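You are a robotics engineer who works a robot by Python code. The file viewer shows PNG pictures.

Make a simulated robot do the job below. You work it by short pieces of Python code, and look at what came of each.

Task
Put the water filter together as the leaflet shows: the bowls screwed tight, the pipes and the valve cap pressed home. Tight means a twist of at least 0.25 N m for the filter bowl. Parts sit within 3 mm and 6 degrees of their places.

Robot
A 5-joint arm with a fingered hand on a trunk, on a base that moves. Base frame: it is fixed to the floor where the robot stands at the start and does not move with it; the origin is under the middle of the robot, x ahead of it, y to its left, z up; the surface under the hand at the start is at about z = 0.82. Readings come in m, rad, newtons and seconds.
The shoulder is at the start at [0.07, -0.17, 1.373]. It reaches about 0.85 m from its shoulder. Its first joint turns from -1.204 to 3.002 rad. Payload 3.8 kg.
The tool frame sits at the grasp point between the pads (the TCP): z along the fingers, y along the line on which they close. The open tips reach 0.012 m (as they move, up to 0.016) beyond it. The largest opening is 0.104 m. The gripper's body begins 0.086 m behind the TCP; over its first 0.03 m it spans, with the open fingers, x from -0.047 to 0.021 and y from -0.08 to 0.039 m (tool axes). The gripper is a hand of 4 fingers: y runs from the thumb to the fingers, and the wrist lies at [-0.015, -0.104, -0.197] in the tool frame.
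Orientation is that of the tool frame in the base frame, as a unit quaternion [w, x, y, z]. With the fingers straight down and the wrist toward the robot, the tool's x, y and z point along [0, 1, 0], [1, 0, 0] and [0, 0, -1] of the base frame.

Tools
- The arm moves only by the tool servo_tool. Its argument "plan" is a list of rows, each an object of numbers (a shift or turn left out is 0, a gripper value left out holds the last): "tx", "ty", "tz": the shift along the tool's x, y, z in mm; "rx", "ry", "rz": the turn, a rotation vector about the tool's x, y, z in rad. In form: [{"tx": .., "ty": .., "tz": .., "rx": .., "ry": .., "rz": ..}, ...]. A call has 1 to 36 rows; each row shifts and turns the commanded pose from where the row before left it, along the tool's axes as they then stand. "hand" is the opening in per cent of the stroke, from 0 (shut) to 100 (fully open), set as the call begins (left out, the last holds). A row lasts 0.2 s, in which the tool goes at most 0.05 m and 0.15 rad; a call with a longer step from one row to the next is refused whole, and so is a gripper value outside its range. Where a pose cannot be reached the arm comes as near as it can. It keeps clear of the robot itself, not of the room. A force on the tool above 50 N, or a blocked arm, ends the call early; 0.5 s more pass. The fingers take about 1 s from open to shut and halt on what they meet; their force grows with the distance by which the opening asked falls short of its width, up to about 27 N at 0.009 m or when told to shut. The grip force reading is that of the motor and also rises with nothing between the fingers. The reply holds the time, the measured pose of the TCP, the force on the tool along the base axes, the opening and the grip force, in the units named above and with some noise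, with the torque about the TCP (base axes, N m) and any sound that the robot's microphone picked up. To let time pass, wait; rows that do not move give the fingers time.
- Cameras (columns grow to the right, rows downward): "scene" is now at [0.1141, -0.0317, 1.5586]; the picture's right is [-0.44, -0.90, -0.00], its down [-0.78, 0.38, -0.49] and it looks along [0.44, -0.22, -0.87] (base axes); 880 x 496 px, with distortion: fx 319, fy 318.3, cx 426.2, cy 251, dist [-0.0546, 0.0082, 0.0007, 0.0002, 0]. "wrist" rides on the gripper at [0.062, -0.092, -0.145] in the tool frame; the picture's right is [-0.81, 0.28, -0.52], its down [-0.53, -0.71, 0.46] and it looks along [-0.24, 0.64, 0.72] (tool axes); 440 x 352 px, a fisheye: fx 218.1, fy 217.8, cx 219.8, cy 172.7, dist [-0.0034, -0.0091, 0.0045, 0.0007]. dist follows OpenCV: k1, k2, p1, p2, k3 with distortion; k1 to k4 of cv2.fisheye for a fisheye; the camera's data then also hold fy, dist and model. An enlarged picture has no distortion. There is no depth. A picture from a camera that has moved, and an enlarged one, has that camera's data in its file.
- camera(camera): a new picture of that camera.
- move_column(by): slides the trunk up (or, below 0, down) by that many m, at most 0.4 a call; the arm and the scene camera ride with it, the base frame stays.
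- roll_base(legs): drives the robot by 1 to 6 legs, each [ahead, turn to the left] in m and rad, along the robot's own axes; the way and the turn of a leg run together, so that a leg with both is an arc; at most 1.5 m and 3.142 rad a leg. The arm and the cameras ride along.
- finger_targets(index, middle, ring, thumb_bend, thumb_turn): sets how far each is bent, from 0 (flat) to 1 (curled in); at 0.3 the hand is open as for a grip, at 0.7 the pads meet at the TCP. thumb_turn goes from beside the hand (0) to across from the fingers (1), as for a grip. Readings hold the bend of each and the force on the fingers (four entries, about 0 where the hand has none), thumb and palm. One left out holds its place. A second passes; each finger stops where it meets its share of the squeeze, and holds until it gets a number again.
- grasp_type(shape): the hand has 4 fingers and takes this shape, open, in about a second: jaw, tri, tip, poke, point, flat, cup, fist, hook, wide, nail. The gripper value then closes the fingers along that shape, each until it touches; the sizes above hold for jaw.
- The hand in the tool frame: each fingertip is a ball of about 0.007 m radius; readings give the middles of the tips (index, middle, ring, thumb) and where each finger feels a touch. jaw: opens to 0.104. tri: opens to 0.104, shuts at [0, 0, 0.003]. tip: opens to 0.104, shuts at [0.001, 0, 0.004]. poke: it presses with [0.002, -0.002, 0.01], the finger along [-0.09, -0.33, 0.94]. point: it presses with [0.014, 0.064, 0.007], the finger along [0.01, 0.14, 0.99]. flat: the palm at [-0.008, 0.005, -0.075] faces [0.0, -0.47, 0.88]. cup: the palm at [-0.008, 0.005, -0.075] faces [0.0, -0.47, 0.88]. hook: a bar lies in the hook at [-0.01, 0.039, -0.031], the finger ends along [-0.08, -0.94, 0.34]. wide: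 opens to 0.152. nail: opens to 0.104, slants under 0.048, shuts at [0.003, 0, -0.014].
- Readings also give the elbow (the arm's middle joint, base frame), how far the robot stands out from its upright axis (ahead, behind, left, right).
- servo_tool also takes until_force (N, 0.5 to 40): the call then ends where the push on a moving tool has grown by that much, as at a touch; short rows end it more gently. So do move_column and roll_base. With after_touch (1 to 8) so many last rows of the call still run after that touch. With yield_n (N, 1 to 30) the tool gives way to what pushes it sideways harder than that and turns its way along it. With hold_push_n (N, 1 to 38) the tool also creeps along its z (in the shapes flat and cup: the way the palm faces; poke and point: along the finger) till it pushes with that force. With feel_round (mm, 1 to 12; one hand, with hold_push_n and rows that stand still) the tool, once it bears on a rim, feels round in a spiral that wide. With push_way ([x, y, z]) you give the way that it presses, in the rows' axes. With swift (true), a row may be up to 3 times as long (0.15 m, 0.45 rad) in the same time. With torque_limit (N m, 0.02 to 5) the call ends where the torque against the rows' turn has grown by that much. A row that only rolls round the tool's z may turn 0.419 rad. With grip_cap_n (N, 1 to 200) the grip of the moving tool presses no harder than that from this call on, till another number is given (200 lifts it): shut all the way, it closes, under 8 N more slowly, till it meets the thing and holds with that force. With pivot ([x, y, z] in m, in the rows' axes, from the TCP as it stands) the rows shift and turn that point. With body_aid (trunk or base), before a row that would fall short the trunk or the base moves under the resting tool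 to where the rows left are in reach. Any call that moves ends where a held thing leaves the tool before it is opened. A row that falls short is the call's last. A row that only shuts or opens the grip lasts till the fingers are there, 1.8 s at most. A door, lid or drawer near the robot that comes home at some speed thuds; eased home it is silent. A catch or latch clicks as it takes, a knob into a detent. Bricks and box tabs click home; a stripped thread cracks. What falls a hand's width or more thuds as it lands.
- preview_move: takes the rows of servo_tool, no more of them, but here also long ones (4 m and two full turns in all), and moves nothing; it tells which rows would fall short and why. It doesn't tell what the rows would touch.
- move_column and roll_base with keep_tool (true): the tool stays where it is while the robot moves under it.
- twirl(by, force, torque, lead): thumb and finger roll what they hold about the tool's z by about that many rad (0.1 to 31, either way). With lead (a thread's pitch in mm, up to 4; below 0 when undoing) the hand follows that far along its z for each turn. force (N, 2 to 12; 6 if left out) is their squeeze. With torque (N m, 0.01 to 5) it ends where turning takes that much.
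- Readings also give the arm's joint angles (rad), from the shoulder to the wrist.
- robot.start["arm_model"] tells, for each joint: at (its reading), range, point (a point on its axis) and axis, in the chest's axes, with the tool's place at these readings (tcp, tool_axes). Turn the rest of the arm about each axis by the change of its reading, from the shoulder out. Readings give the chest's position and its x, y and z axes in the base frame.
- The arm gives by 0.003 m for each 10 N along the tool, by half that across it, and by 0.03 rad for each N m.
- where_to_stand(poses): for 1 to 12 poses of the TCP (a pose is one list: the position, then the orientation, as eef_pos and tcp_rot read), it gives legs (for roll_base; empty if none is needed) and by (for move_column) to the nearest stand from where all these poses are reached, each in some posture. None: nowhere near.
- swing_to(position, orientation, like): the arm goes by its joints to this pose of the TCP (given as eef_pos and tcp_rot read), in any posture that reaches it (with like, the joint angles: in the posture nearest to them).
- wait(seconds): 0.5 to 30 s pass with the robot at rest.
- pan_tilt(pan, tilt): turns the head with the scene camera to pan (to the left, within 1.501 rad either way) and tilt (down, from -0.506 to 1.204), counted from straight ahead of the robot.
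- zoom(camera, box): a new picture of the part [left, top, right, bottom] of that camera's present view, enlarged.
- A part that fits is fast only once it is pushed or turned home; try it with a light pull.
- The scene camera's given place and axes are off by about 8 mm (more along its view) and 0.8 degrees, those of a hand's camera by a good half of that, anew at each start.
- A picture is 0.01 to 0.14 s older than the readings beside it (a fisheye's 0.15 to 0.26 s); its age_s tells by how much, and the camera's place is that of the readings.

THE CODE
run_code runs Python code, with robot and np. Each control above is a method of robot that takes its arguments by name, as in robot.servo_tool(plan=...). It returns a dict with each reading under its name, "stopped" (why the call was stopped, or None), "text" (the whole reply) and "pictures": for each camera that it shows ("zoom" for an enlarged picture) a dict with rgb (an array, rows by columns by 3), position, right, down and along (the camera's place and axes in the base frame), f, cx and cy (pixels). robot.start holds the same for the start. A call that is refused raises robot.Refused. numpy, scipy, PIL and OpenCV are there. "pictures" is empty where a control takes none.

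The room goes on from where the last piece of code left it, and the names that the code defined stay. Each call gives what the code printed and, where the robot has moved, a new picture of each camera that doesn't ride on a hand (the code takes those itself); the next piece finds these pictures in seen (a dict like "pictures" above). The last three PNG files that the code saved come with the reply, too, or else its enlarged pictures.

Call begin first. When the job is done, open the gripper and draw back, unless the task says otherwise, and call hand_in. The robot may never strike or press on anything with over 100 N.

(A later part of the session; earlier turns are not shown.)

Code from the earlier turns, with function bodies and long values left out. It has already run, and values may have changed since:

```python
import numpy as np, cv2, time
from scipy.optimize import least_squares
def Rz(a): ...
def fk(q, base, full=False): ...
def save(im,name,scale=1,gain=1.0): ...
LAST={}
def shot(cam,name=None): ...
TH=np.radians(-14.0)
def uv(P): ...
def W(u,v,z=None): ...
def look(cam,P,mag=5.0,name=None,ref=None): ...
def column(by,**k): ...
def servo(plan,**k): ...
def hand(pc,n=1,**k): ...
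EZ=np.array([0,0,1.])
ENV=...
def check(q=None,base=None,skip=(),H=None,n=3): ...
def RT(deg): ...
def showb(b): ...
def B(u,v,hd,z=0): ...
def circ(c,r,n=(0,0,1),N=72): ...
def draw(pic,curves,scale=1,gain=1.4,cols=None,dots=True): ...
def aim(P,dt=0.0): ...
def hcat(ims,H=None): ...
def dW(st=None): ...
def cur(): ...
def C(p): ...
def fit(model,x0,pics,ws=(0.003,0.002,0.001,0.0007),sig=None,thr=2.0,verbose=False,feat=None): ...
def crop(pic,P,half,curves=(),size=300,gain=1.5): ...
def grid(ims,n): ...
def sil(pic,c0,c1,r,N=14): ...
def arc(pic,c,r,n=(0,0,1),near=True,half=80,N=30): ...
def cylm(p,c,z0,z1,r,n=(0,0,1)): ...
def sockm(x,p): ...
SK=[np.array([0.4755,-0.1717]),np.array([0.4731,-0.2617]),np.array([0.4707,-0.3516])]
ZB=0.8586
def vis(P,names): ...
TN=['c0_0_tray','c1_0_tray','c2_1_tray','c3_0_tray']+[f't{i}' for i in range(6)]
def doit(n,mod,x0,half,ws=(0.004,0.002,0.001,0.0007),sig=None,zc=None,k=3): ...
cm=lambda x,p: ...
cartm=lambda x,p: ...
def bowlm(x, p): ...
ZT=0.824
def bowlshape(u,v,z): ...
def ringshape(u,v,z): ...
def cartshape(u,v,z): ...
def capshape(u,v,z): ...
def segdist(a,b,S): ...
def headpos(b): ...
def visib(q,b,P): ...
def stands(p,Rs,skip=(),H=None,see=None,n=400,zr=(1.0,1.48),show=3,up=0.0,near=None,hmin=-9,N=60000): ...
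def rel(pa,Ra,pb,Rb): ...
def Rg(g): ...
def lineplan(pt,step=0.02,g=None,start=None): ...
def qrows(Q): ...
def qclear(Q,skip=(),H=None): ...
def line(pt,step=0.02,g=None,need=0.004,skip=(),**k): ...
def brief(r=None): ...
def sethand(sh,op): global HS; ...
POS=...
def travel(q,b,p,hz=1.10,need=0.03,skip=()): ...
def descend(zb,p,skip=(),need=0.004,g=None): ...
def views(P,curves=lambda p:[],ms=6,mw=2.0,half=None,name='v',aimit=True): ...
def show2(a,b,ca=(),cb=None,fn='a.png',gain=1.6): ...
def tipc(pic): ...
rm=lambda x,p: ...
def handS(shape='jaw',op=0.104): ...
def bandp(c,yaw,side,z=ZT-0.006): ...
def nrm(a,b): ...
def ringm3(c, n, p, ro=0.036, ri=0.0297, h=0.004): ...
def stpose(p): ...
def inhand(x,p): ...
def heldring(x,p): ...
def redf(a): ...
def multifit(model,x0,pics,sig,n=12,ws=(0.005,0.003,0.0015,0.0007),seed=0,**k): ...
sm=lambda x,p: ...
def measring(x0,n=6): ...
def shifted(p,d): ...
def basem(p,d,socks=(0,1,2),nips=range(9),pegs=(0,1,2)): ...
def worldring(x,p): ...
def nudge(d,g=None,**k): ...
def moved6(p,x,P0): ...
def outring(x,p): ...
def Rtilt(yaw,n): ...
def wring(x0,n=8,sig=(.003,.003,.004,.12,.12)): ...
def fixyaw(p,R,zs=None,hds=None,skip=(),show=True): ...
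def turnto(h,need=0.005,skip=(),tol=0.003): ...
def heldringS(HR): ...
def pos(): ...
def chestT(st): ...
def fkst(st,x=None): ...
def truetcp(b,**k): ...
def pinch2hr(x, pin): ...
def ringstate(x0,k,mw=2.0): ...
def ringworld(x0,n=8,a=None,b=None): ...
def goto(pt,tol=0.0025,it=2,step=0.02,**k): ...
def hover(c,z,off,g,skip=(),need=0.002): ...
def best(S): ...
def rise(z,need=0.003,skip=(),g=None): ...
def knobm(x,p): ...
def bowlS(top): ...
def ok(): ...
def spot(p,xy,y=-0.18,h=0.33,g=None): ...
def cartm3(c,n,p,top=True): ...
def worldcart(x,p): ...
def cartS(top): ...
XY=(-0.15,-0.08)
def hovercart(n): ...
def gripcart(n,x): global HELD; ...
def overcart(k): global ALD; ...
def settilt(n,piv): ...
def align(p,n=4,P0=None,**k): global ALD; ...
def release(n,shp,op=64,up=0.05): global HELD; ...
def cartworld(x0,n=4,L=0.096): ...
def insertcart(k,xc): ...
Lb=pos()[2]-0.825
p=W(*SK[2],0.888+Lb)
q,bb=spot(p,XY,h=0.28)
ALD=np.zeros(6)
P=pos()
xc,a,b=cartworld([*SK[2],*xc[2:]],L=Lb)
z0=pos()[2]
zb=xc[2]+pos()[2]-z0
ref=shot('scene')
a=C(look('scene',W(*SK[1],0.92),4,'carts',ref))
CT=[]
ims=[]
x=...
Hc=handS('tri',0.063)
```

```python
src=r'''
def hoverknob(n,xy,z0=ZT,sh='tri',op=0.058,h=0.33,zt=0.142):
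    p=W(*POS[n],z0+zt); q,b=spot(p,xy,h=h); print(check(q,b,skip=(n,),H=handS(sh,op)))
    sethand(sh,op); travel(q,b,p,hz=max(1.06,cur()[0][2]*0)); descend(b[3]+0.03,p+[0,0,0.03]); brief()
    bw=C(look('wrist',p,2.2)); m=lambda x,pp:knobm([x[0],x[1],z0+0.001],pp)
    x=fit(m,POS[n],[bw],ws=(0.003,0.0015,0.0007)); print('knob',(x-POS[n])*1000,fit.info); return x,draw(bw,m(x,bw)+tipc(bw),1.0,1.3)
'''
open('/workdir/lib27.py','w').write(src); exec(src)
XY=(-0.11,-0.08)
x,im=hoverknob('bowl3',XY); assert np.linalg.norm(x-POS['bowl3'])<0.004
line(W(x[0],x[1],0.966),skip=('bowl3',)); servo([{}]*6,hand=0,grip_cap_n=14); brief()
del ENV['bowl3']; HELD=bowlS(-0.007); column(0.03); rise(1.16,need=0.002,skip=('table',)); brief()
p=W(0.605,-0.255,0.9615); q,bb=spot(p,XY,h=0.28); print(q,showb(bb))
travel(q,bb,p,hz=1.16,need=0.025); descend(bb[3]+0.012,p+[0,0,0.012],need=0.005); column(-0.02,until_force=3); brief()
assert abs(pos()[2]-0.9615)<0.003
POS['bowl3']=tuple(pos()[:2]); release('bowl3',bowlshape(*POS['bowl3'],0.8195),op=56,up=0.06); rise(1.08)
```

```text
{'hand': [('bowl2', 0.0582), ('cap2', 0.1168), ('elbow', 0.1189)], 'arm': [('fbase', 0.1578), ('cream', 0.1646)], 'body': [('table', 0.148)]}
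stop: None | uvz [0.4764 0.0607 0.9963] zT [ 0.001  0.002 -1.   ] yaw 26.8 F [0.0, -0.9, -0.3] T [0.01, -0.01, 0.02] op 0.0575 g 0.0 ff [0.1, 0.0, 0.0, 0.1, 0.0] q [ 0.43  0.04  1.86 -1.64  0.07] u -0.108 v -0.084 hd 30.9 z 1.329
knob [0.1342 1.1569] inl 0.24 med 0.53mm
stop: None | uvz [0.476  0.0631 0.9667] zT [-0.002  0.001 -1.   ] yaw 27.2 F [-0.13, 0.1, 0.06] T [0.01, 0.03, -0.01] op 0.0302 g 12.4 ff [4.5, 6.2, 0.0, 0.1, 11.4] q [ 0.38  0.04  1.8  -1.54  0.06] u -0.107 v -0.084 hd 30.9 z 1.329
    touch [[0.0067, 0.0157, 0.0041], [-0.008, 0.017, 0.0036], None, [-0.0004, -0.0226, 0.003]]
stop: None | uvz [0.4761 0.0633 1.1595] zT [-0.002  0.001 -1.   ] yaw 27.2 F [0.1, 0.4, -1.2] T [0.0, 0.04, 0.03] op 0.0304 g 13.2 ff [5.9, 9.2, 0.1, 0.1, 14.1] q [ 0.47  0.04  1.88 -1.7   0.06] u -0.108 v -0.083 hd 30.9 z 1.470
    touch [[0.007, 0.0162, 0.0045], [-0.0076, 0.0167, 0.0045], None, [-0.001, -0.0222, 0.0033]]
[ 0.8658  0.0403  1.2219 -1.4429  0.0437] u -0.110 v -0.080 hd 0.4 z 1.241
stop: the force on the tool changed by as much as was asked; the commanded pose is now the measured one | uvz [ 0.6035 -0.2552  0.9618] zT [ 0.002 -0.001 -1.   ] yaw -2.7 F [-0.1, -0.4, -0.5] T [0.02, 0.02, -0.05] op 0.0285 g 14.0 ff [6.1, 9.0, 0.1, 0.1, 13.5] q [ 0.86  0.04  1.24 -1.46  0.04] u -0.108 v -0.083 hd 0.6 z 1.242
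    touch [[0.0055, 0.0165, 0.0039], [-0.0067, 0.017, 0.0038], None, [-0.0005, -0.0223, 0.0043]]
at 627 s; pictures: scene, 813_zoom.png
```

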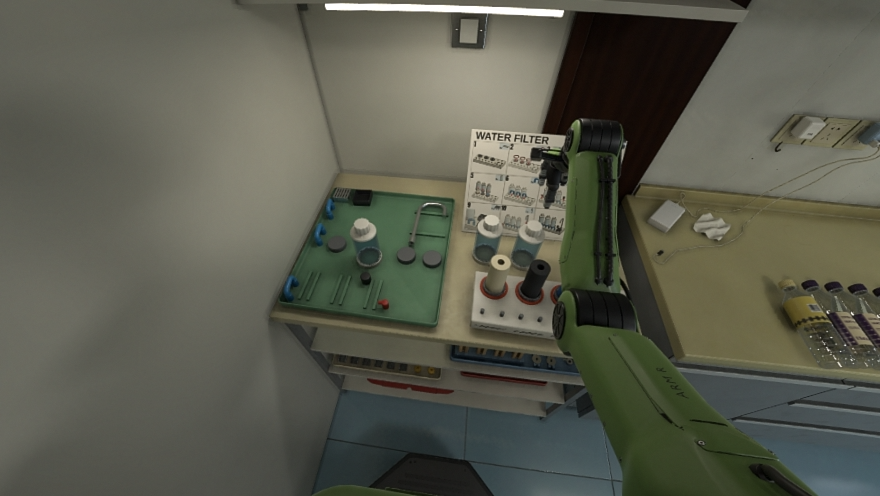

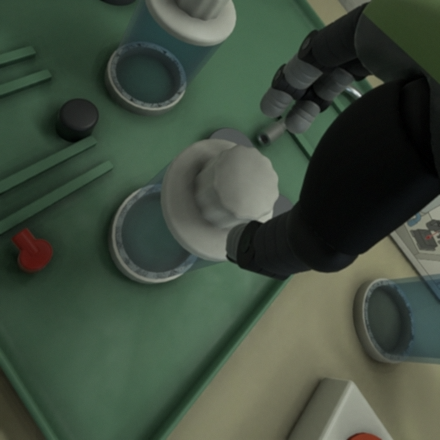

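```python
src=r'''
def capm3(c,n,p):
    # c: centre of the top
    return [circ(c,0.0256,n,60),arc(p,c-n*0.0155,0.0268,n,True,75,30)]
def worldcap(x,p): return capm3(W(*x[:3]),Rz(TH)@nrm(x[3],x[4]),p)
def pickcap(n,st=None,hz=1.05,hov=None):
    global HELD
    p=W(*POS[n],0.8385); q,b=st or spot(p,XY,h=0.46); print(q,check(q,b,skip=(n,'table'),H=handS('tri',0.064)))
    sethand('tri',0.064); travel(q,b,p if hov is None else hov,hz=hz)
    if hov is not None: line(np.array([*p[:2],0.99]),need=0.008)
    descend(b[3]+0.03,p+[0,0,0.03],skip=(n,)); brief()
    bw=C(look('wrist',p,2.3)); m=lambda x,pp:capm3(W(x[0],x[1],0.8405),EZ,pp)
    x=fit(m,POS[n],[bw],ws=(0.004,0.002,0.0007)); print('cap',(x-POS[n])*1000,fit.info); im=draw(bw,m(x,bw)+tipc(bw),1.0,1.6)
    assert np.linalg.norm(x-POS[n])<0.005 and float(fit.info.split()[1])>0.3
    line(W(x[0],x[1],0.8385),skip=(n,'table'),need=0.001,until_force=3,step=0.008); brief()
    servo([{}]*6,hand=0,grip_cap_n=9); brief(); L=0.8405-pos()[2]
    del ENV[n]; HELD=np.array([(0.019*np.cos(t),0.019*np.sin(t),0.0065,0.008) for t in np.arange(0,6.28,0.6)]); column(0.03); brief()
    return L,im
def capworld(x0,k,L,n=4):
    a,b=views(W(*x0[:3]),ms=6,mw=1.9,aimit=False); b=align(b); z=stpose(b)[0][2]+ALD[2]*0.5+L
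    m=lambda x,p:worldcap([x[0],x[1],z,x[2],x[3]],p)
    x=multifit(m,[x0[0],x0[1],x0[3],x0[4]],[a,b],[.0015,.0015,.01,.01],n=n,ws=(0.003,0.0015,0.0006)); x=np.r_[x[:2],z,x[2:]]
    print(align.info,'| cap',x,fit.info,'target',CT[k]); return x,a,b
def overcap(k,L):
    global ALD
    p=W(*CT[k],0.9686+0.0155+0.007-L); q,b=spot(p,XY,h=0.27)
    travel(q,b,p,hz=1.06,need=0.025); aim(p); descend(b[3],p,need=0.003); brief()
    ALD=np.zeros(6); P=pos(); return capworld([P[0],P[1],P[2]+L,0,0],k,L)
'''
open('/workdir/lib28.py','w').write(src); exec(src)
L,im=pickcap('cap3'); rise(1.06)
XY0=XY; XY=(-0.15,-0.08)
xk,a,b=overcap(0,L)
save(hcat([draw(a,worldcap(xk,a),1,1.6),draw(b,worldcap(xk,b),1.13,1.6),im],497),'a.png')
```

```text
[ 0.5227  0.0399  1.2092 -1.0873  0.0577] {'hand': [('trayrim', 0.0192), ('spout', 0.0264), ('cap2', 0.027)], 'arm': [('cream', 0.0562), ('bowl1', 0.1046)], 'body': [('wallL', 0.1717)]}
stop: None | uvz [ 0.5646 -0.0018  0.8671] zT [-0.004 -0.003 -1.   ] yaw 18.9 F [0.3, -0.8, -0.3] T [0.02, 0.0, 0.03] op 0.068 g 0.0 ff [0.0, 0.0, 0.0, 0.0, 0.0] q [ 0.52  0.04  1.21 -1.09  0.05] u -0.107 v -0.082 hd 22.4 z 1.330
cap [1.5036 1.8347] inl 0.49 med 0.34mm
stop: None | uvz [0.5655 0.0019 0.8403] zT [-0.004 -0.003 -1.   ] yaw 19.4 F [0.3, 0.5, -1.0] T [0.0, 0.02, -0.02] op 0.068 g 0.1 ff [0.1, 0.0, 0.0, 0.1, 0.1] q [ 0.53  0.03  1.1  -0.99  0.04] u -0.107 v -0.082 hd 22.4 z 1.330
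stop: None | uvz [0.5649 0.0017 0.8396] zT [-0.004 -0.003 -1.   ] yaw 19.4 F [0.02, -0.1, 0.02] T [0.0, 0.01, -0.01] op 0.0454 g 8.8 ff [4.6, 4.6, 0.1, 0.0, 9.0] q [ 0.53  0.03  1.09 -0.98  0.04] u -0.107 v -0.082 hd 22.4 z 1.330
    touch [[0.0069, 0.0161, 0.0027], [-0.0074, 0.0162, 0.0035], None, [-0.001, -0.0364, 0.002]]
stop: None | uvz [0.5659 0.0014 0.8679] zT [-0.004 -0.003 -1.   ] yaw 19.4 F [0.3, -0.1, -0.2] T [0.04, 0.01, 0.02] op 0.0456 g 9.5 ff [4.6, 4.5, 0.0, 0.0, 8.9] q [ 0.53  0.03  1.1  -0.99  0.04] u -0.106 v -0.084 hd 22.4 z 1.358
    touch [[0.0062, 0.0164, 0.0028], [-0.0081, 0.0158, 0.003], None, [-0.0003, -0.0366, 0.0022]]
stop: None | uvz [ 0.4747 -0.1713  0.9895] zT [-0.004  0.001 -1.   ] yaw 3.4 F [1.1, -0.4, -0.5] T [0.03, -0.02, -0.04] op 0.0448 g 8.7 ff [4.7, 4.5, 0.0, 0.0, 9.2] q [ 0.6   0.05  1.78 -1.74  0.07] u -0.150 v -0.081 hd 8.3 z 1.267
    touch [[0.0068, 0.0149, 0.0031], [-0.009, 0.0164, 0.0028], None, [-0.0022, -0.0372, 0.0024]]
d [-0.3 -1.6  2.4] r [ 1.4  2.4 -2.9] inl 0.69 med 0.10mm | cap [ 0.4736 -0.1718  0.9916  0.0251  0.0288] inl 0.24 med 0.29mm target [ 0.4757 -0.1715]
at 659 s; pictures: scene, a.png
```

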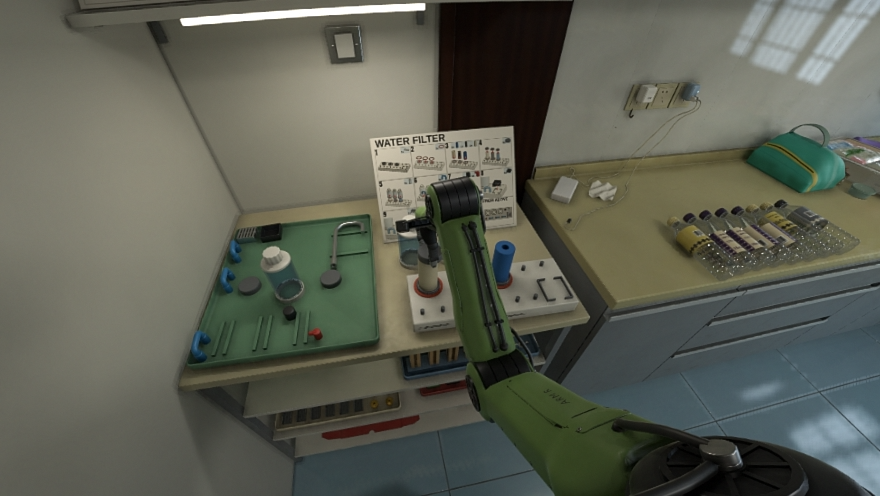

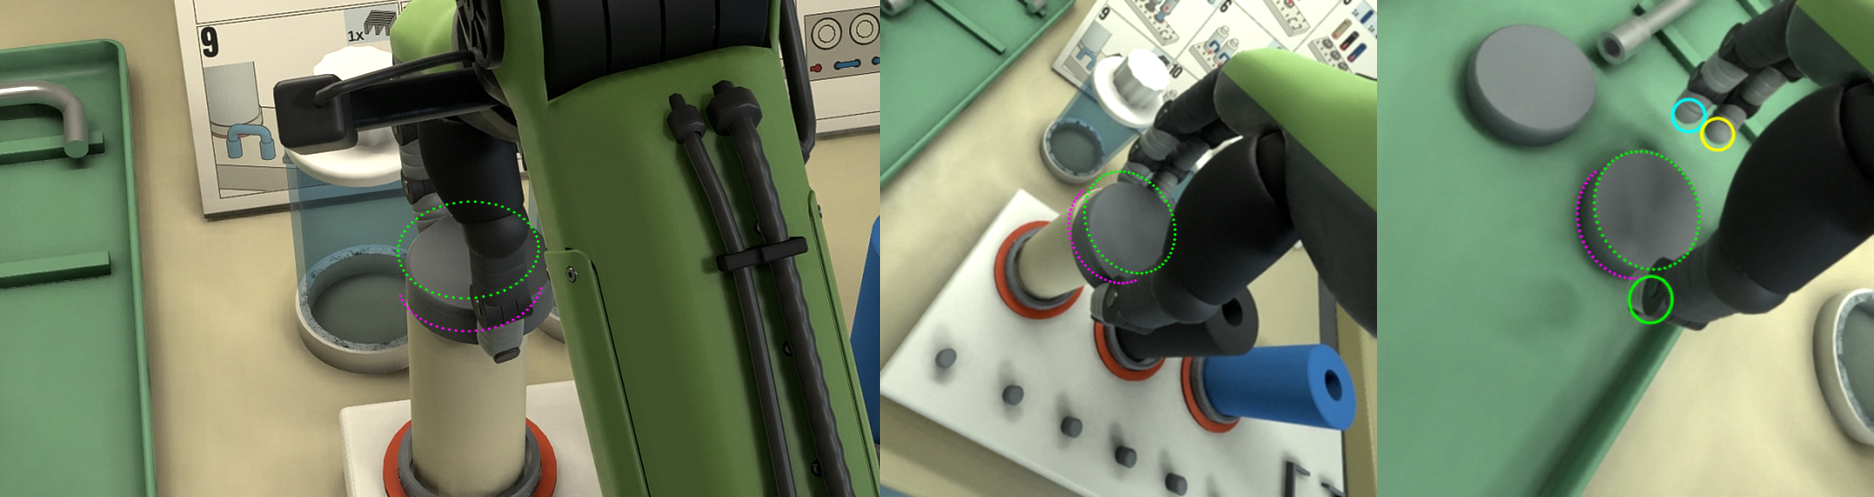

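```python
src=r'''
def gripcentre(r):
    T=np.array([t for t in LAST['touch'] if t is not None])[:,:2]
    s=least_squares(lambda c:np.r_[np.linalg.norm(T-c,axis=1)-r,0.05*(c[0]-T[:,0].mean())],[0,T[[0,-1],1].mean()]); return s.x
def overcap(k,L):
    global ALD
    c=gripcentre(0.0265); p=W(*CT[k],0.9686+0.0155+0.007-L); q,b=spot(p,XY,h=0.27); p=p-fk(q,b)[1][:,:2]@c; q,b=spot(p,XY,h=0.27)
    travel(q,b,p,hz=1.06,need=0.025); aim(p); descend(b[3],p,need=0.003); brief()
    ALD=np.zeros(6); P=uv(cur()[0]+cur()[1][:,:2]@c); return capworld([P[0],P[1],P[2]+L,0,0],k,L)
'''
open('/workdir/lib29.py','w').write(src); exec(src)
c=gripcentre(0.0265); print(c); P=uv(cur()[0]+cur()[1][:,:2]@c)
nudge([*(CT[0]-P[:2]),0])
xk,a,b=capworld([*CT[0],P[2]+L,0,0],0,L,6)
save(hcat([crop(p,W(*xk[:3])-[0,0,0.01],0.05,worldcap(xk,p)+[circ(W(*CT[0],0.9686),0.0229)],450,1.8) for p in (a,b)]),'a.png')
```

```text
[-0.003 -0.01 ]
d [-1.6 -2.2  0.1] r [ 6.   2.4 -8.3] inl 0.69 med 0.10mm | cap [ 0.4773 -0.1721  0.9891 -0.1218 -0.0533] inl 0.37 med 0.25mm target [ 0.4757 -0.1715]
at 660 s; pictures: scene, a.png
```

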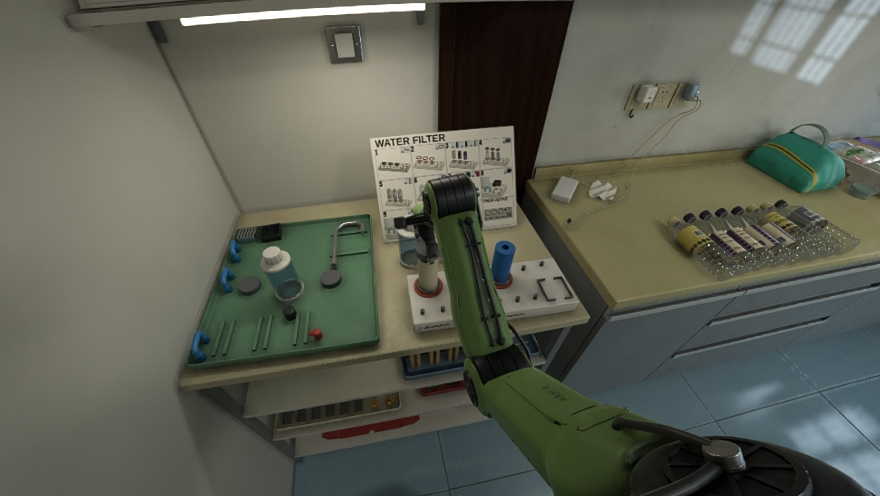

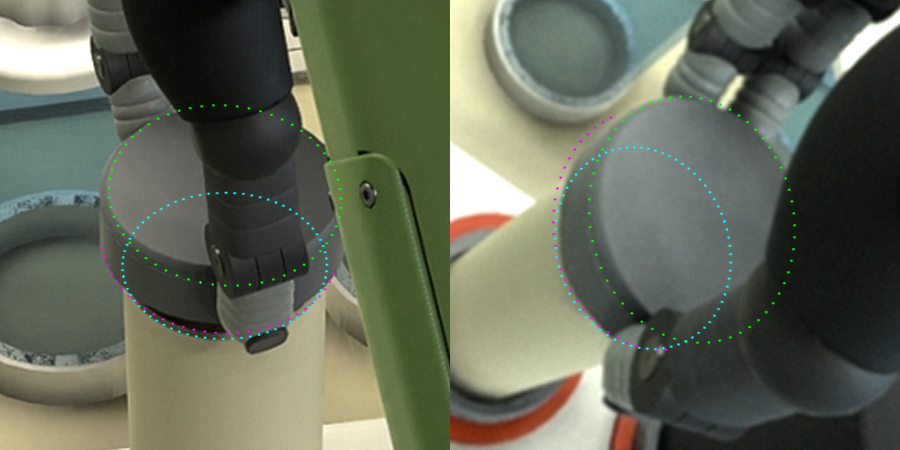

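```python
def capm4(x,p):
    c=W(*x[:3]); n=Rz(TH)@nrm(x[6],x[7]); return [circ(c,x[3],n,60),arc(p,c-n*x[5],x[4],n,True,75,30)]+sil(p,c-n*0.003,c-n*(x[5]-0.002),x[4],6)
x=multifit(lambda x,p:capm4(np.r_[x,0,0],p),[0.4760,-0.1712,0.990,0.0262,0.027,0.016],[a,b],[.001,.001,.001,.0004,.0004,.001],n=10,ws=(0.002,0.001,0.0006),thr=1.2); print(x,fit.info)
x2=fit(capm4,np.r_[x,0,0],[a,b],ws=(0.001,0.0006),thr=1.2,sig=[.002]*6+[.05]*2); print(x2,fit.info)
save(hcat([crop(p,W(*xk[:3])-[0,0,0.01],0.042,capm4(x2,p),520,2.2) for p in (a,b)]),'a.png')
```

```text
[ 0.4742 -0.1705  0.9944  0.026   0.0266  0.0169] inl 0.46 med 0.26mm
[ 0.473  -0.1701  0.9958  0.0259  0.0266  0.0174 -0.0058  0.0114] inl 0.46 med 0.21mm
at 660 s; pictures: a.png
```

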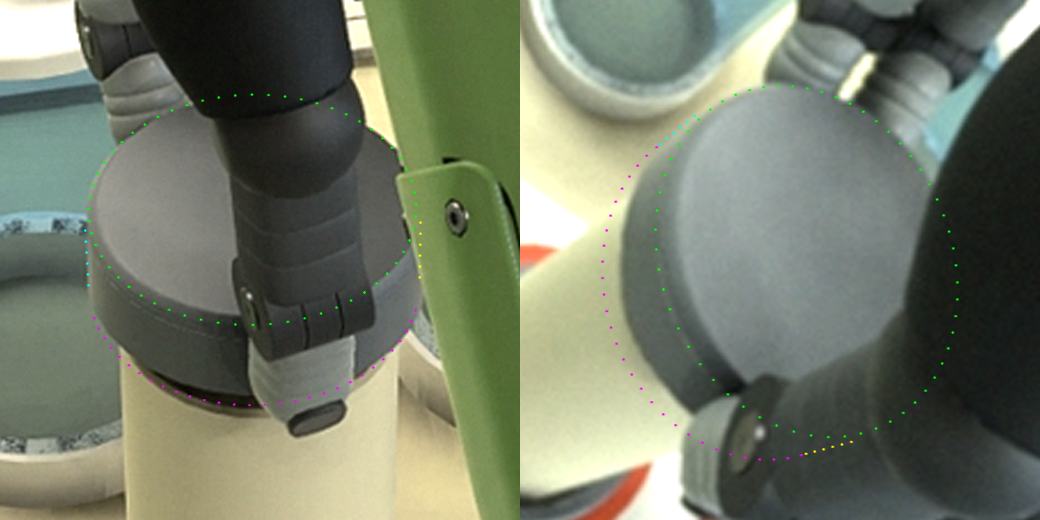

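```python
src=r'''
def capest(L,a=None):
    c=gripcentre(0.0265); P=uv(cur()[0]+cur()[1][:,:2]@c); z=P[2]+L
    if a is None: a=C(look('scene',W(*P),6,'v_s'))
    m=lambda x,p:capm4([x[0],x[1],z,0.0259,0.0266,0.0168,0,0],p)
    x=multifit(m,P[:2],[a],[.001,.001],n=4,ws=(0.002,0.001,0.0006),thr=1.2); print('cap by touch',P[:2],'by scene',x,fit.info,'top z %.4f'%z)
    return np.r_[(x*[0.6,0.9]+P[:2]*[0.4,0.1]),z],crop(a,W(*x,z-0.015),0.045,m(x,a),420,2.0)
'''
open('/workdir/lib30.py','w').write(src); exec(src)
xk,im=capest(L,a); print(CT[0])
nudge([*(CT[0]-xk[:2]),0]); z0=pos()[2]
nudge([0,0,-0.024],step=0.003,until_force=3); brief(); print('cap top at',xk[2]+pos()[2]-z0)
xk,im2=capest(L); save(hcat([im,im2]),'a.png')
```

```text
cap by touch [ 0.4761 -0.1706] by scene [ 0.4762 -0.1704] inl 0.46 med 0.22mm top z 0.9891
[ 0.4757 -0.1715]
stop: stopped in row 9: the force on the tool changed by as much as was asked; the commanded pose now lies on the row's line, as far along as the tool got | uvz [ 0.4846 -0.1707  0.9689] zT [ 0.004  0.002 -1.   ] yaw 3.7 F [-0.2, 0.3, 0.8] T [-0.02, 0.01, -0.02] op 0.0451 g 9.2 ff [4.9, 4.7, 0.0, 0.0, 9.3] q [ 0.58  0.05  1.72 -1.65  0.07] u -0.150 v -0.080 hd 8.3 z 1.269
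    touch [[0.0072, 0.0152, 0.0023], [-0.0094, 0.0161, 0.003], None, [-0.0023, -0.0368, 0.0013]]
    stopped in row 9 the force on the tool changed by as much as was asked; the commanded pose now lies on the row's line, as far along as the tool got
cap top at 0.96860056
cap by touch [ 0.475  -0.1736] by scene [ 0.4769 -0.1734] inl 0.47 med 0.25mm top z 0.9698
at 663 s; pictures: scene, a.png
```

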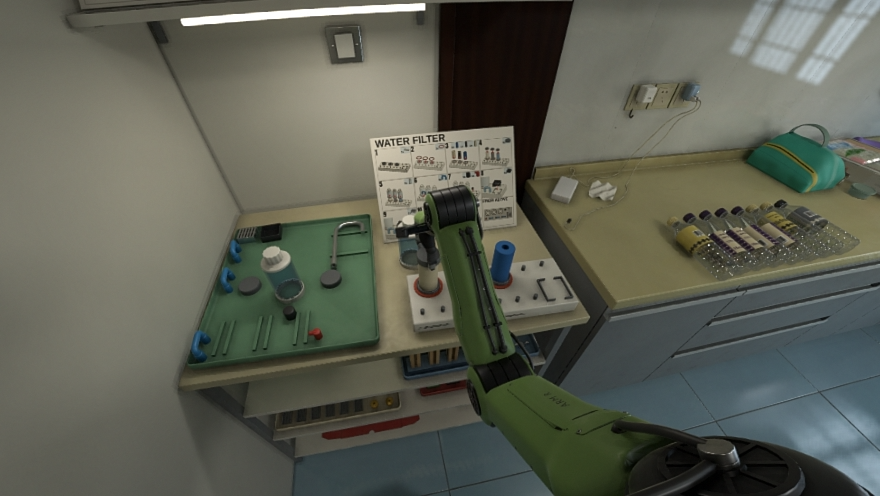

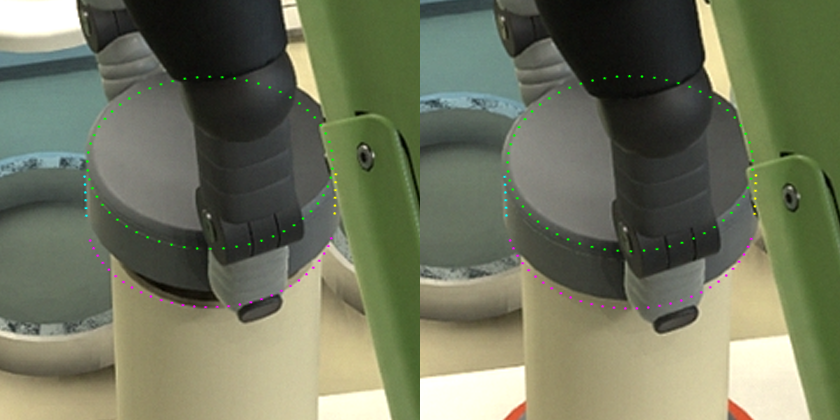

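```python
src=r'''
def capm3(c,n,p): return [circ(c,0.0256,n,60),arc(p,c-n*0.0155,0.0266,n,True,75,30)]
def overcap(k,L):
    c=gripcentre(0.0265); p=W(*CT[k],0.9686+0.0155+0.006-L); q,b=spot(p,XY,h=0.27); p=p-fk(q,b)[1][:,:2]@c; q,b=spot(p,XY,h=0.27)
    travel(q,b,p,hz=1.06,need=0.025); aim(p); descend(b[3],p,need=0.003); brief()
    xk,im=capest(L); nudge([*(CT[k]-xk[:2]),0]); xk,im=capest(L); print('target',CT[k])
    if np.linalg.norm(CT[k]-xk[:2])>0.0007: nudge([*(CT[k]-xk[:2]),0])
    z0=pos()[2]; column(-0.024,until_force=3); brief(); zt=xk[2]+pos()[2]-z0; print('cap top at',zt)
    xk,im2=capest(L); save(hcat([im,im2]),'a.png'); return zt
'''
open('/workdir/lib31.py','w').write(src); exec(src)
release('cap3',capshape(*CT[0],0.956),op=72,up=0.04); rise(1.06)
XY=XY0; L,im=pickcap('cap2'); rise(1.06); XY=(-0.15,-0.08)
zt=overcap(1,L)
```

```text
[ 0.595   0.038   1.0848 -1.0351  0.0526] {'hand': [('spout', -0.0031), ('bowl2', 0.0456), ('rails', 0.0751)], 'arm': [('cap3', 0.0942), ('cream', 0.0997)], 'body': [('wallL', 0.172)]}
stop: None | uvz [0.571  0.0752 0.8687] zT [ 0.  0. -1.] yaw 23.7 F [-0.3, 0.1, 0.0] T [-0.01, 0.01, 0.03] op 0.063 g 0.0 ff [0.0, 0.0, 0.1, 0.0, 0.1] q [ 0.59  0.04  1.1  -1.05  0.06] u -0.110 v -0.074 hd 27.8 z 1.330
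cap [-2.0752  2.2436] inl 0.39 med 0.19mm
Traceback (most recent call last):
  File "code112", line 14, in <module>
    XY=XY0; L,im=pickcap('cap2'); rise(1.06); XY=(-0.15,-0.08)
                 ~~~~~~~^^^^^^^^
RuntimeError: line too close (-0.0019, ('hand', 'spout', 1))
at 679 s; pictures: scene, 883_zoom.png
```

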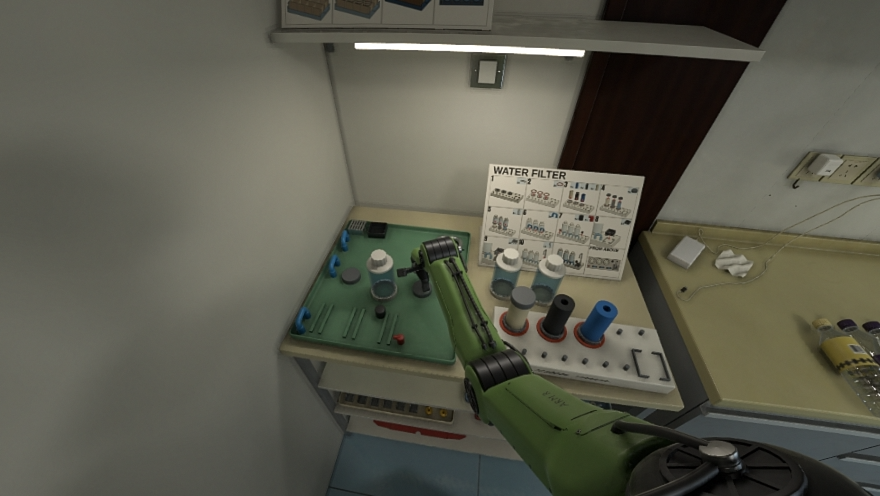

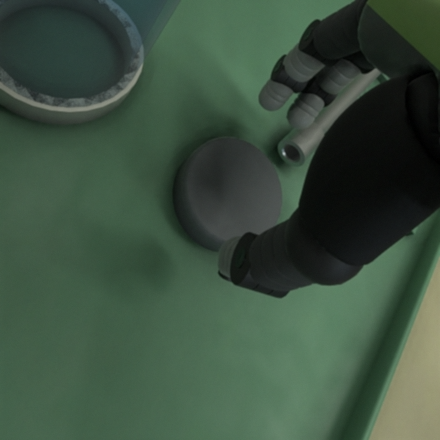

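```python
p,R=cur(); tgt=W(0.569,0.0770,0.8385)+R[:,0]*0.005
line(np.array([*tgt[:2],0.866]),need=0.001); line(tgt,skip=('cap2','table'),need=0.0,until_force=2.5,step=0.008); brief()
assert not LAST['stopped']
servo([{}]*6,hand=0,grip_cap_n=9); brief(); L=0.8405-pos()[2]
del ENV['cap2']; HELD=np.array([(0.019*np.cos(t),0.019*np.sin(t),0.0065,0.008) for t in np.arange(0,6.28,0.6)]); column(0.03); brief()
rise(1.06); XY=(-0.15,-0.08)
zt=overcap(1,L)
```

```text
stop: None | uvz [0.5674 0.0811 0.8372] zT [ 0.001  0.002 -1.   ] yaw 24.9 F [0.4, -0.7, -0.6] T [0.03, -0.01, 0.0] op 0.063 g 0.1 ff [0.1, 0.0, 0.1, 0.0, 0.1] q [ 0.6   0.03  0.98 -0.93  0.04] u -0.110 v -0.074 hd 27.8 z 1.330
stop: None | uvz [0.5672 0.081  0.8369] zT [ 0.  0. -1.] yaw 24.9 F [-0.03, 0.0, 0.14] T [0.02, -0.02, 0.01] op 0.0468 g 8.7 ff [4.1, 4.8, 0.1, 0.1, 8.8] q [ 0.6   0.03  0.98 -0.93  0.04] u -0.110 v -0.074 hd 27.8 z 1.330
    touch [[0.0067, 0.0228, 0.0042], [-0.0081, 0.0256, 0.0039], None, [-0.0007, -0.0271, 0.0019]]
stop: None | uvz [0.5668 0.0805 0.8666] zT [ 0.  0. -1.] yaw 24.9 F [0.1, -0.4, 0.1] T [0.01, -0.02, 0.01] op 0.0468 g 9.1 ff [4.1, 4.8, 0.1, 0.0, 8.9] q [ 0.6   0.03  0.98 -0.93  0.04] u -0.110 v -0.074 hd 27.8 z 1.359
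    touch [[0.0069, 0.0228, 0.0036], [-0.0076, 0.0261, 0.0039], None, [-0.0003, -0.0267, 0.0023]]
stop: None | uvz [ 0.4738 -0.2561  0.9864] zT [-0.003  0.005 -1.   ] yaw -5.0 F [-0.8, 0.4, 0.3] T [-0.01, 0.01, 0.02] op 0.0458 g 9.0 ff [3.6, 4.9, 0.0, 0.1, 9.0] q [ 0.64  0.05  1.71 -1.72  0.08] u -0.149 v -0.079 hd 0.6 z 1.259
    touch [[0.0076, 0.0238, 0.0036], [-0.0091, 0.0278, 0.0047], None, [0.0003, -0.0263, 0.0029]]
cap by touch [ 0.4739 -0.2611] by scene [ 0.4734 -0.2628] inl 0.56 med 0.21mm top z 0.9900
cap by touch [ 0.4734 -0.2594] by scene [ 0.4732 -0.2616] inl 0.53 med 0.18mm top z 0.9899
target [ 0.4733 -0.2615]
stop: the force on the tool changed by as much as was asked; the commanded pose is now the measured one | uvz [ 0.4734 -0.2537  0.9683] zT [-0.002  0.007 -1.   ] yaw -4.8 F [-0.3, 0.2, 2.0] T [0.0, -0.02, 0.01] op 0.0465 g 8.9 ff [4.1, 5.6, 0.0, 0.0, 9.4] q [ 0.65  0.05  1.72 -1.72  0.08] u -0.149 v -0.079 hd 0.6 z 1.240
    touch [[0.007, 0.0231, 0.004], [-0.0089, 0.0252, 0.0043], None, [-0.0001, -0.0268, 0.0022]]
cap top at 0.9718642573879316
cap by touch [ 0.4722 -0.258 ] by scene [ 0.472  -0.2586] inl 0.35 med 0.18mm top z 0.9719
at 702 s; pictures: scene, a.png
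```

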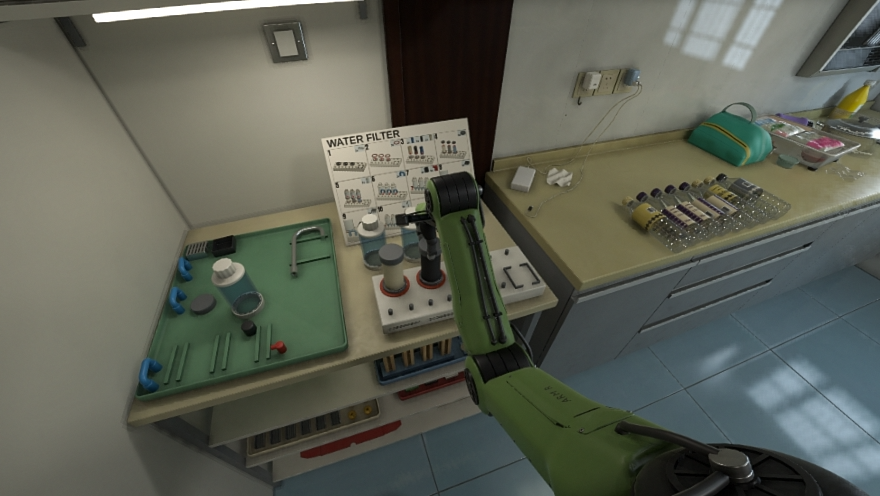

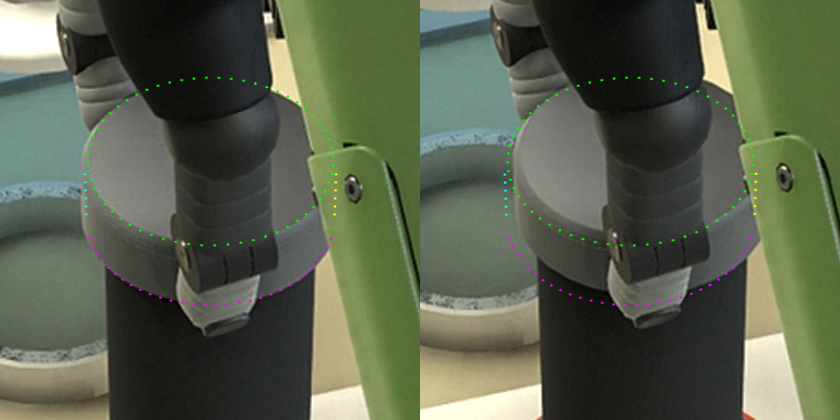

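```python
release('cap2',capshape(*CT[1],0.956),op=66,up=0.04); rise(1.08); line(W(0.44,-0.45,1.10),need=0.02)
a=C(look('scene',W(*SK[1],0.93),4.5,'carts'))
cs=[]
for k in (0,1):
    m=lambda x,p:capm4([x[0],x[1],x[2],0.0256,0.0266,0.0158,0,0],p)
    x=multifit(m,[*SK[k],0.972],[a],[.001,.001,.0005],n=4,ws=(0.002,0.001,0.0006),thr=1.2); print(k,(x[:2]-SK[k])*1000,x[2],fit.info); cs+=m([*SK[k],0.972],a)
x=multifit(lambda x,p:worldcart([*x[:2],ZB,*x[2:]],p)[1:],[*SK[2],0,0],[a],[.001,.001,.01,.01],n=4,ws=(0.002,0.001,0.0006)); print('blue',(x[:2]-SK[2])*1000,x[2:],fit.info,'top',(x[:2]+x[2:]*0.11-SK[2])*1000)
CT[2]=x[:2]+x[2:]*0.11
save(draw(a,cs+worldcart([*SK[2],ZB,0,0],a)[1:],1.4,1.7),'a.png')
```

```text
0 [-8.3084  0.2517] 0.9835683473789879 inl 0.87 med 0.16mm
1 [-10.3784   3.4387] 0.9853400603423057 inl 0.86 med 0.17mm
blue [-2.3359  1.3126] [ 0.0053 -0.0021] inl 0.82 med 0.10mm top [-1.754   1.0856]
at 709 s; pictures: scene, a.png
```

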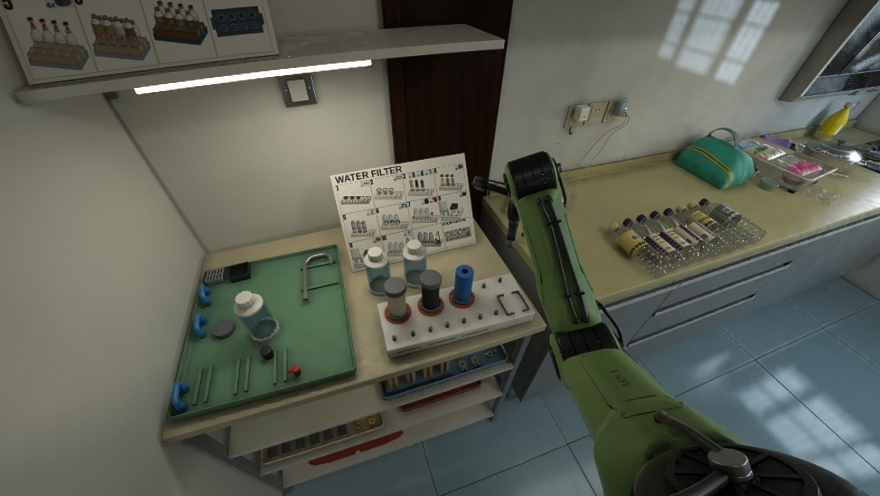

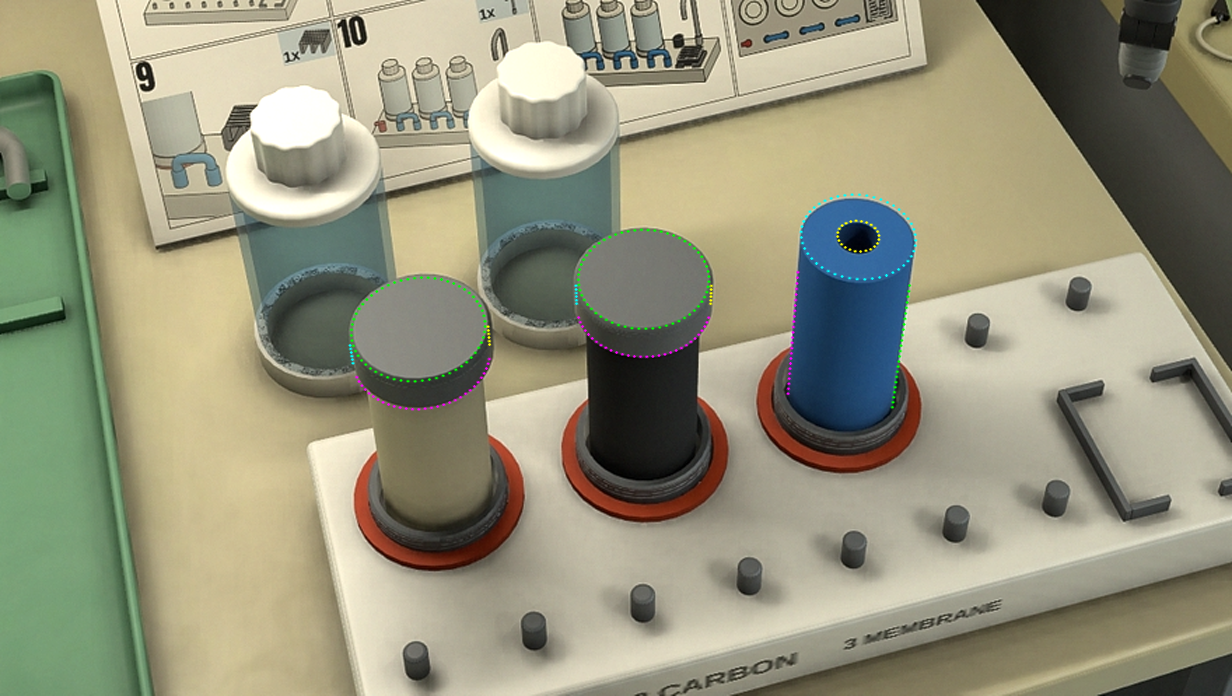

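```python
src=r'''
def carttop(a,x0,z):
    m=lambda x,p:[circ(W(x[0],x[1],z),0.0229),circ(W(x[0],x[1],z),0.0083,N=24)]+sil(p,W(x[0],x[1],z-0.085),W(x[0],x[1],z-0.03),0.0229,20)
    x=multifit(m,x0,[a],[.001,.001],n=3,ws=(0.002,0.001,0.0006)); return x
'''
open('/workdir/lib32.py','w').write(src); exec(src)
sethand('tri',0.06)
line(W(*CT[2],1.02),need=0.01); line(W(*CT[2],0.954),skip=('blue',),until_force=3); brief()
servo([{}]*6,hand=0,grip_cap_n=10); brief()
for i in range(2):
    a=C(look('scene',W(*SK[2],0.93),6)); x=carttop(a,CT[2] if i==0 else SK[2],0.9686); print((x-SK[2])*1000,fit.info)
    if np.linalg.norm(x-SK[2])<0.0005: break
    nudge([0,0,0.0025]); nudge([*(SK[2]-x),0]); nudge([0,0,-0.005],step=0.001,until_force=2.5)
hand(58,4); column(0.05); rise(1.08); line(W(0.44,-0.45,1.10),need=0.02)
a=C(look('scene',W(*SK[2],0.93),6)); x=carttop(a,SK[2],0.9686); print((x-SK[2])*1000,fit.info); CT[2]=x
```

```text
stop: None | uvz [ 0.4684 -0.3522  0.9522] zT [ 0.  0. -1.] yaw -20.5 F [0.7, -0.2, 0.3] T [0.0, 0.04, 0.02] op 0.059 g 0.1 ff [0.1, 0.0, 0.1, 0.1, 0.0] q [ 0.46  0.22  1.51 -1.36  0.33] u -0.150 v -0.079 hd 0.6 z 1.353
stop: None | uvz [ 0.4687 -0.3522  0.9524] zT [ 0.  0. -1.] yaw -20.5 F [-0.01, -0.17, -0.03] T [0.0, 0.0, 0.02] op 0.0385 g 9.2 ff [3.8, 3.2, 0.0, 0.0, 7.2] q [ 0.46  0.22  1.52 -1.36  0.33] u -0.150 v -0.079 hd 0.6 z 1.353
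    touch [[0.0085, 0.0213, 0.0045], [-0.0078, 0.0197, 0.0043], None, [-0.0001, -0.0237, 0.0033]]
[-1.7704  0.9079] inl 0.53 med 0.12mm
[0.0283 0.2301] inl 0.54 med 0.08mm
[0.3366 0.0629] inl 0.82 med 0.12mm
at 727 s; pictures: scene, 921_zoom.png, 926_zoom.png, 933_zoom.png
```

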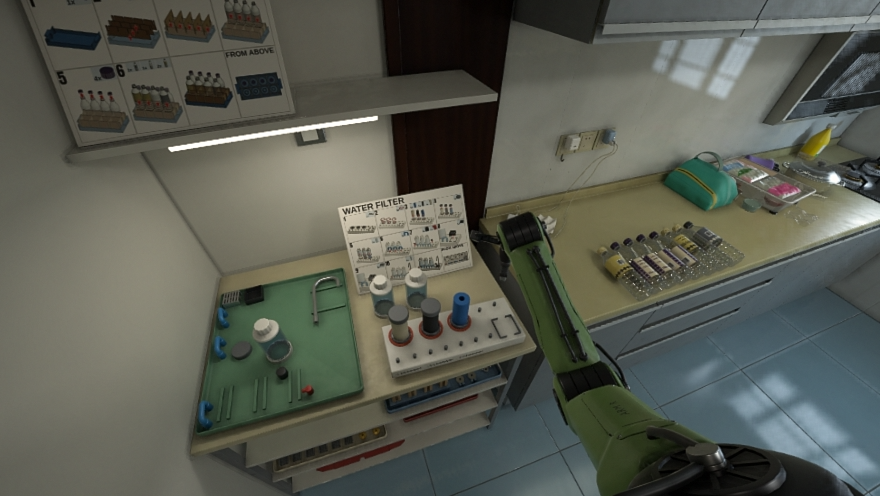

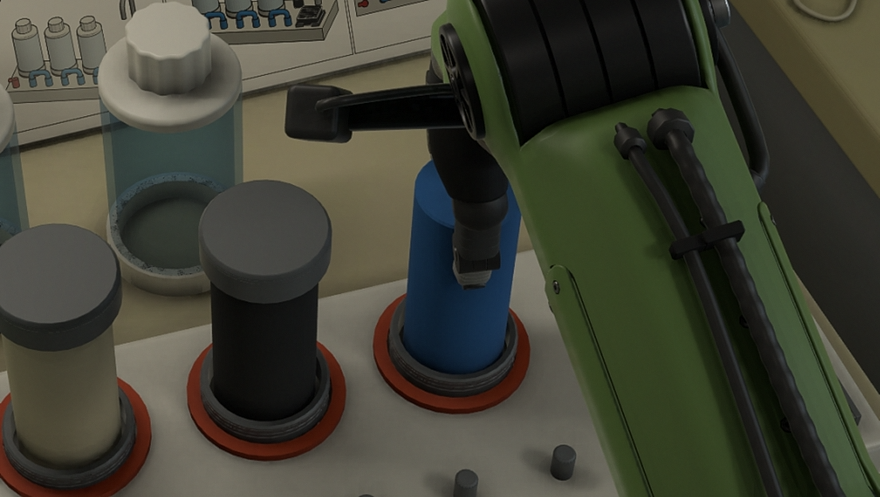

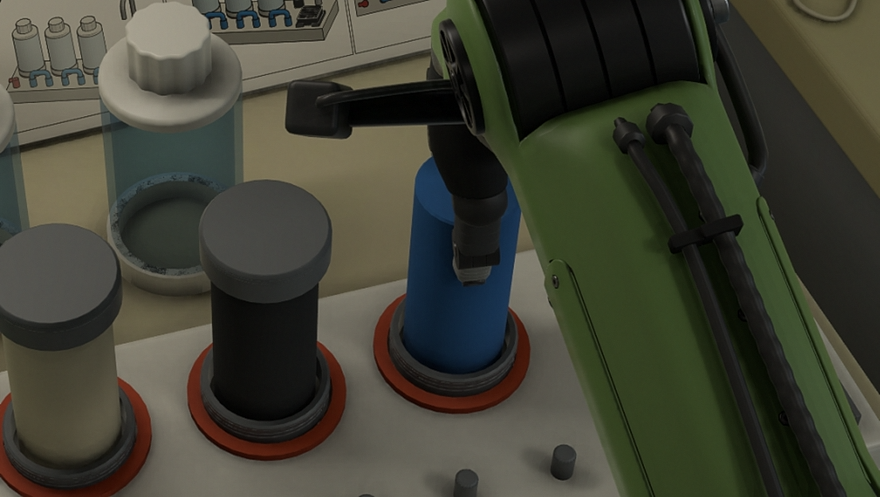

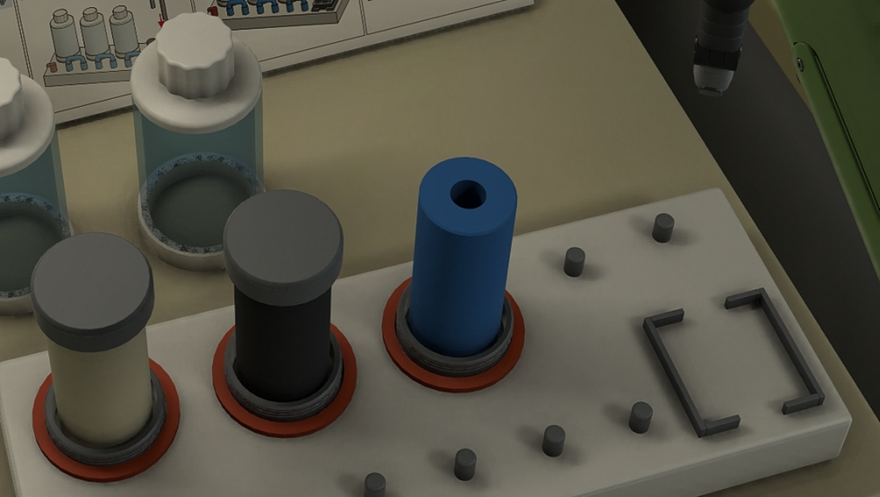

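```python
def tiny(): save(np.zeros((8,8,3)),'a.png')
tiny()
p=W(*POS['cap1'],0.8385)
S=stands(p,[RT(12)],skip=('cap1','table'),H=handS('tri',0.064),show=2,n=600,zr=(1.15,1.32),near=B(-0.12,-0.04,60),N=120000)
sc,q,bb,ac,v=S[0]
L,im=pickcap('cap1',st=(q,bb),hz=1.04,hov=W(0.575,0.265,0.8385)); save(im,'b.png')
rise(1.0); line(W(0.57,0.26,1.05),need=0.005)
zt=overcap(2,L)
```

```text
yaw 12 ('bowl2', 0.0164) sc 2.34 [ 0.61  0.48  1.1  -1.23  0.68] u -0.124 v -0.035 hd 61.6 z 1.243 ('bowl2', 0.0405) vis 0.000
yaw 12 ('bowl2', 0.0164) sc 2.33 [ 0.53  0.49  1.09 -1.18  0.75] u -0.111 v -0.038 hd 63.7 z 1.276 ('bowl2', 0.0406) vis 0.000
[ 0.6057  0.4809  1.0982 -1.2329  0.6841] {'hand': [('bowl2', 0.0164), ('pipe2', 0.0168), ('wallL', 0.0372)], 'arm': [('bowl2', 0.0405), ('wallL', 0.0826)], 'body': [('wallL', 0.1267)]}
stop: None | uvz [0.5811 0.2882 0.868 ] zT [-0.003 -0.005 -1.   ] yaw 15.6 F [-0.3, 0.1, -0.6] T [0.01, -0.02, -0.02] op 0.0652 g 0.1 ff [0.1, 0.0, 0.1, 0.0, 0.0] q [ 0.6   0.45  0.93 -1.04  0.64] u -0.126 v -0.034 hd 61.6 z 1.329
cap [1.9042 1.3238] inl 0.40 med 0.35mm
stop: None | uvz [0.584  0.2902 0.8383] zT [ 0.001  0.002 -1.   ] yaw 17.5 F [1.4, 0.4, -0.3] T [0.02, -0.01, 0.02] op 0.0652 g 0.0 ff [0.1, 0.0, 0.0, 0.1, 0.0] q [ 0.63  0.44  0.77 -0.89  0.6 ] u -0.126 v -0.034 hd 61.6 z 1.329
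stop: None | uvz [0.5842 0.29   0.8383] zT [ 0.003  0.001 -1.   ] yaw 17.5 F [0.0, -0.06, -0.12] T [0.0, -0.03, 0.0] op 0.0459 g 9.5 ff [4.2, 5.0, 0.0, 0.0, 9.0] q [ 0.63  0.44  0.77 -0.89  0.6 ] u -0.126 v -0.034 hd 61.6 z 1.329
    touch [[0.0078, 0.0242, 0.0042], [-0.0085, 0.0254, 0.0026], None, [0.0004, -0.0298, 0.0022]]
stop: None | uvz [0.5854 0.2908 0.8668] zT [ 0.003  0.001 -1.   ] yaw 17.5 F [-0.9, -0.6, -1.0] T [-0.02, 0.03, 0.01] op 0.0459 g 8.5 ff [4.1, 5.0, 0.1, 0.0, 9.0] q [ 0.63  0.44  0.78 -0.89  0.6 ] u -0.124 v -0.033 hd 61.6 z 1.357
    touch [[0.0068, 0.0237, 0.0038], [-0.0083, 0.0239, 0.003], None, [-0.0001, -0.0294, 0.0027]]
stop: None | uvz [ 0.4721 -0.3518  0.9863] zT [ 0.  0. -1.] yaw -12.4 F [-0.6, -0.5, 0.1] T [0.02, 0.01, 0.03] op 0.0463 g 9.0 ff [3.5, 5.2, 0.0, 0.0, 8.5] q [ 0.72  0.04  1.56 -1.64  0.05] u -0.150 v -0.080 hd -8.3 z 1.258
    touch [[0.0076, 0.024, 0.003], [-0.008, 0.0252, 0.0021], None, [0.0006, -0.0289, 0.0039]]
cap by touch [ 0.4705 -0.3528] by scene [ 0.4708 -0.3542] inl 0.59 med 0.21mm top z 0.9885
cap by touch [ 0.4706 -0.3505] by scene [ 0.4717 -0.3512] inl 0.63 med 0.18mm top z 0.9889
target [ 0.471  -0.3515]
stop: the force on the tool changed by as much as was asked; the commanded pose is now the measured one | uvz [ 0.471  -0.3481  0.9705] zT [ 0.001 -0.001 -1.   ] yaw -12.0 F [0.4, 0.0, 1.1] T [-0.02, -0.01, 0.02] op 0.0464 g 9.0 ff [3.8, 5.2, 0.0, 0.1, 8.8] q [ 0.73  0.04  1.56 -1.64  0.05] u -0.149 v -0.081 hd -8.3 z 1.238
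    touch [[0.0083, 0.0237, 0.0035], [-0.007, 0.0249, 0.0029], None, [0.0004, -0.0292, 0.0016]]
cap top at 0.9726994743776686
cap by touch [ 0.4693 -0.3485] by scene [ 0.471  -0.3505] inl 0.62 med 0.19mm top z 0.9727
at 767 s; pictures: scene, b.png, a.png
```

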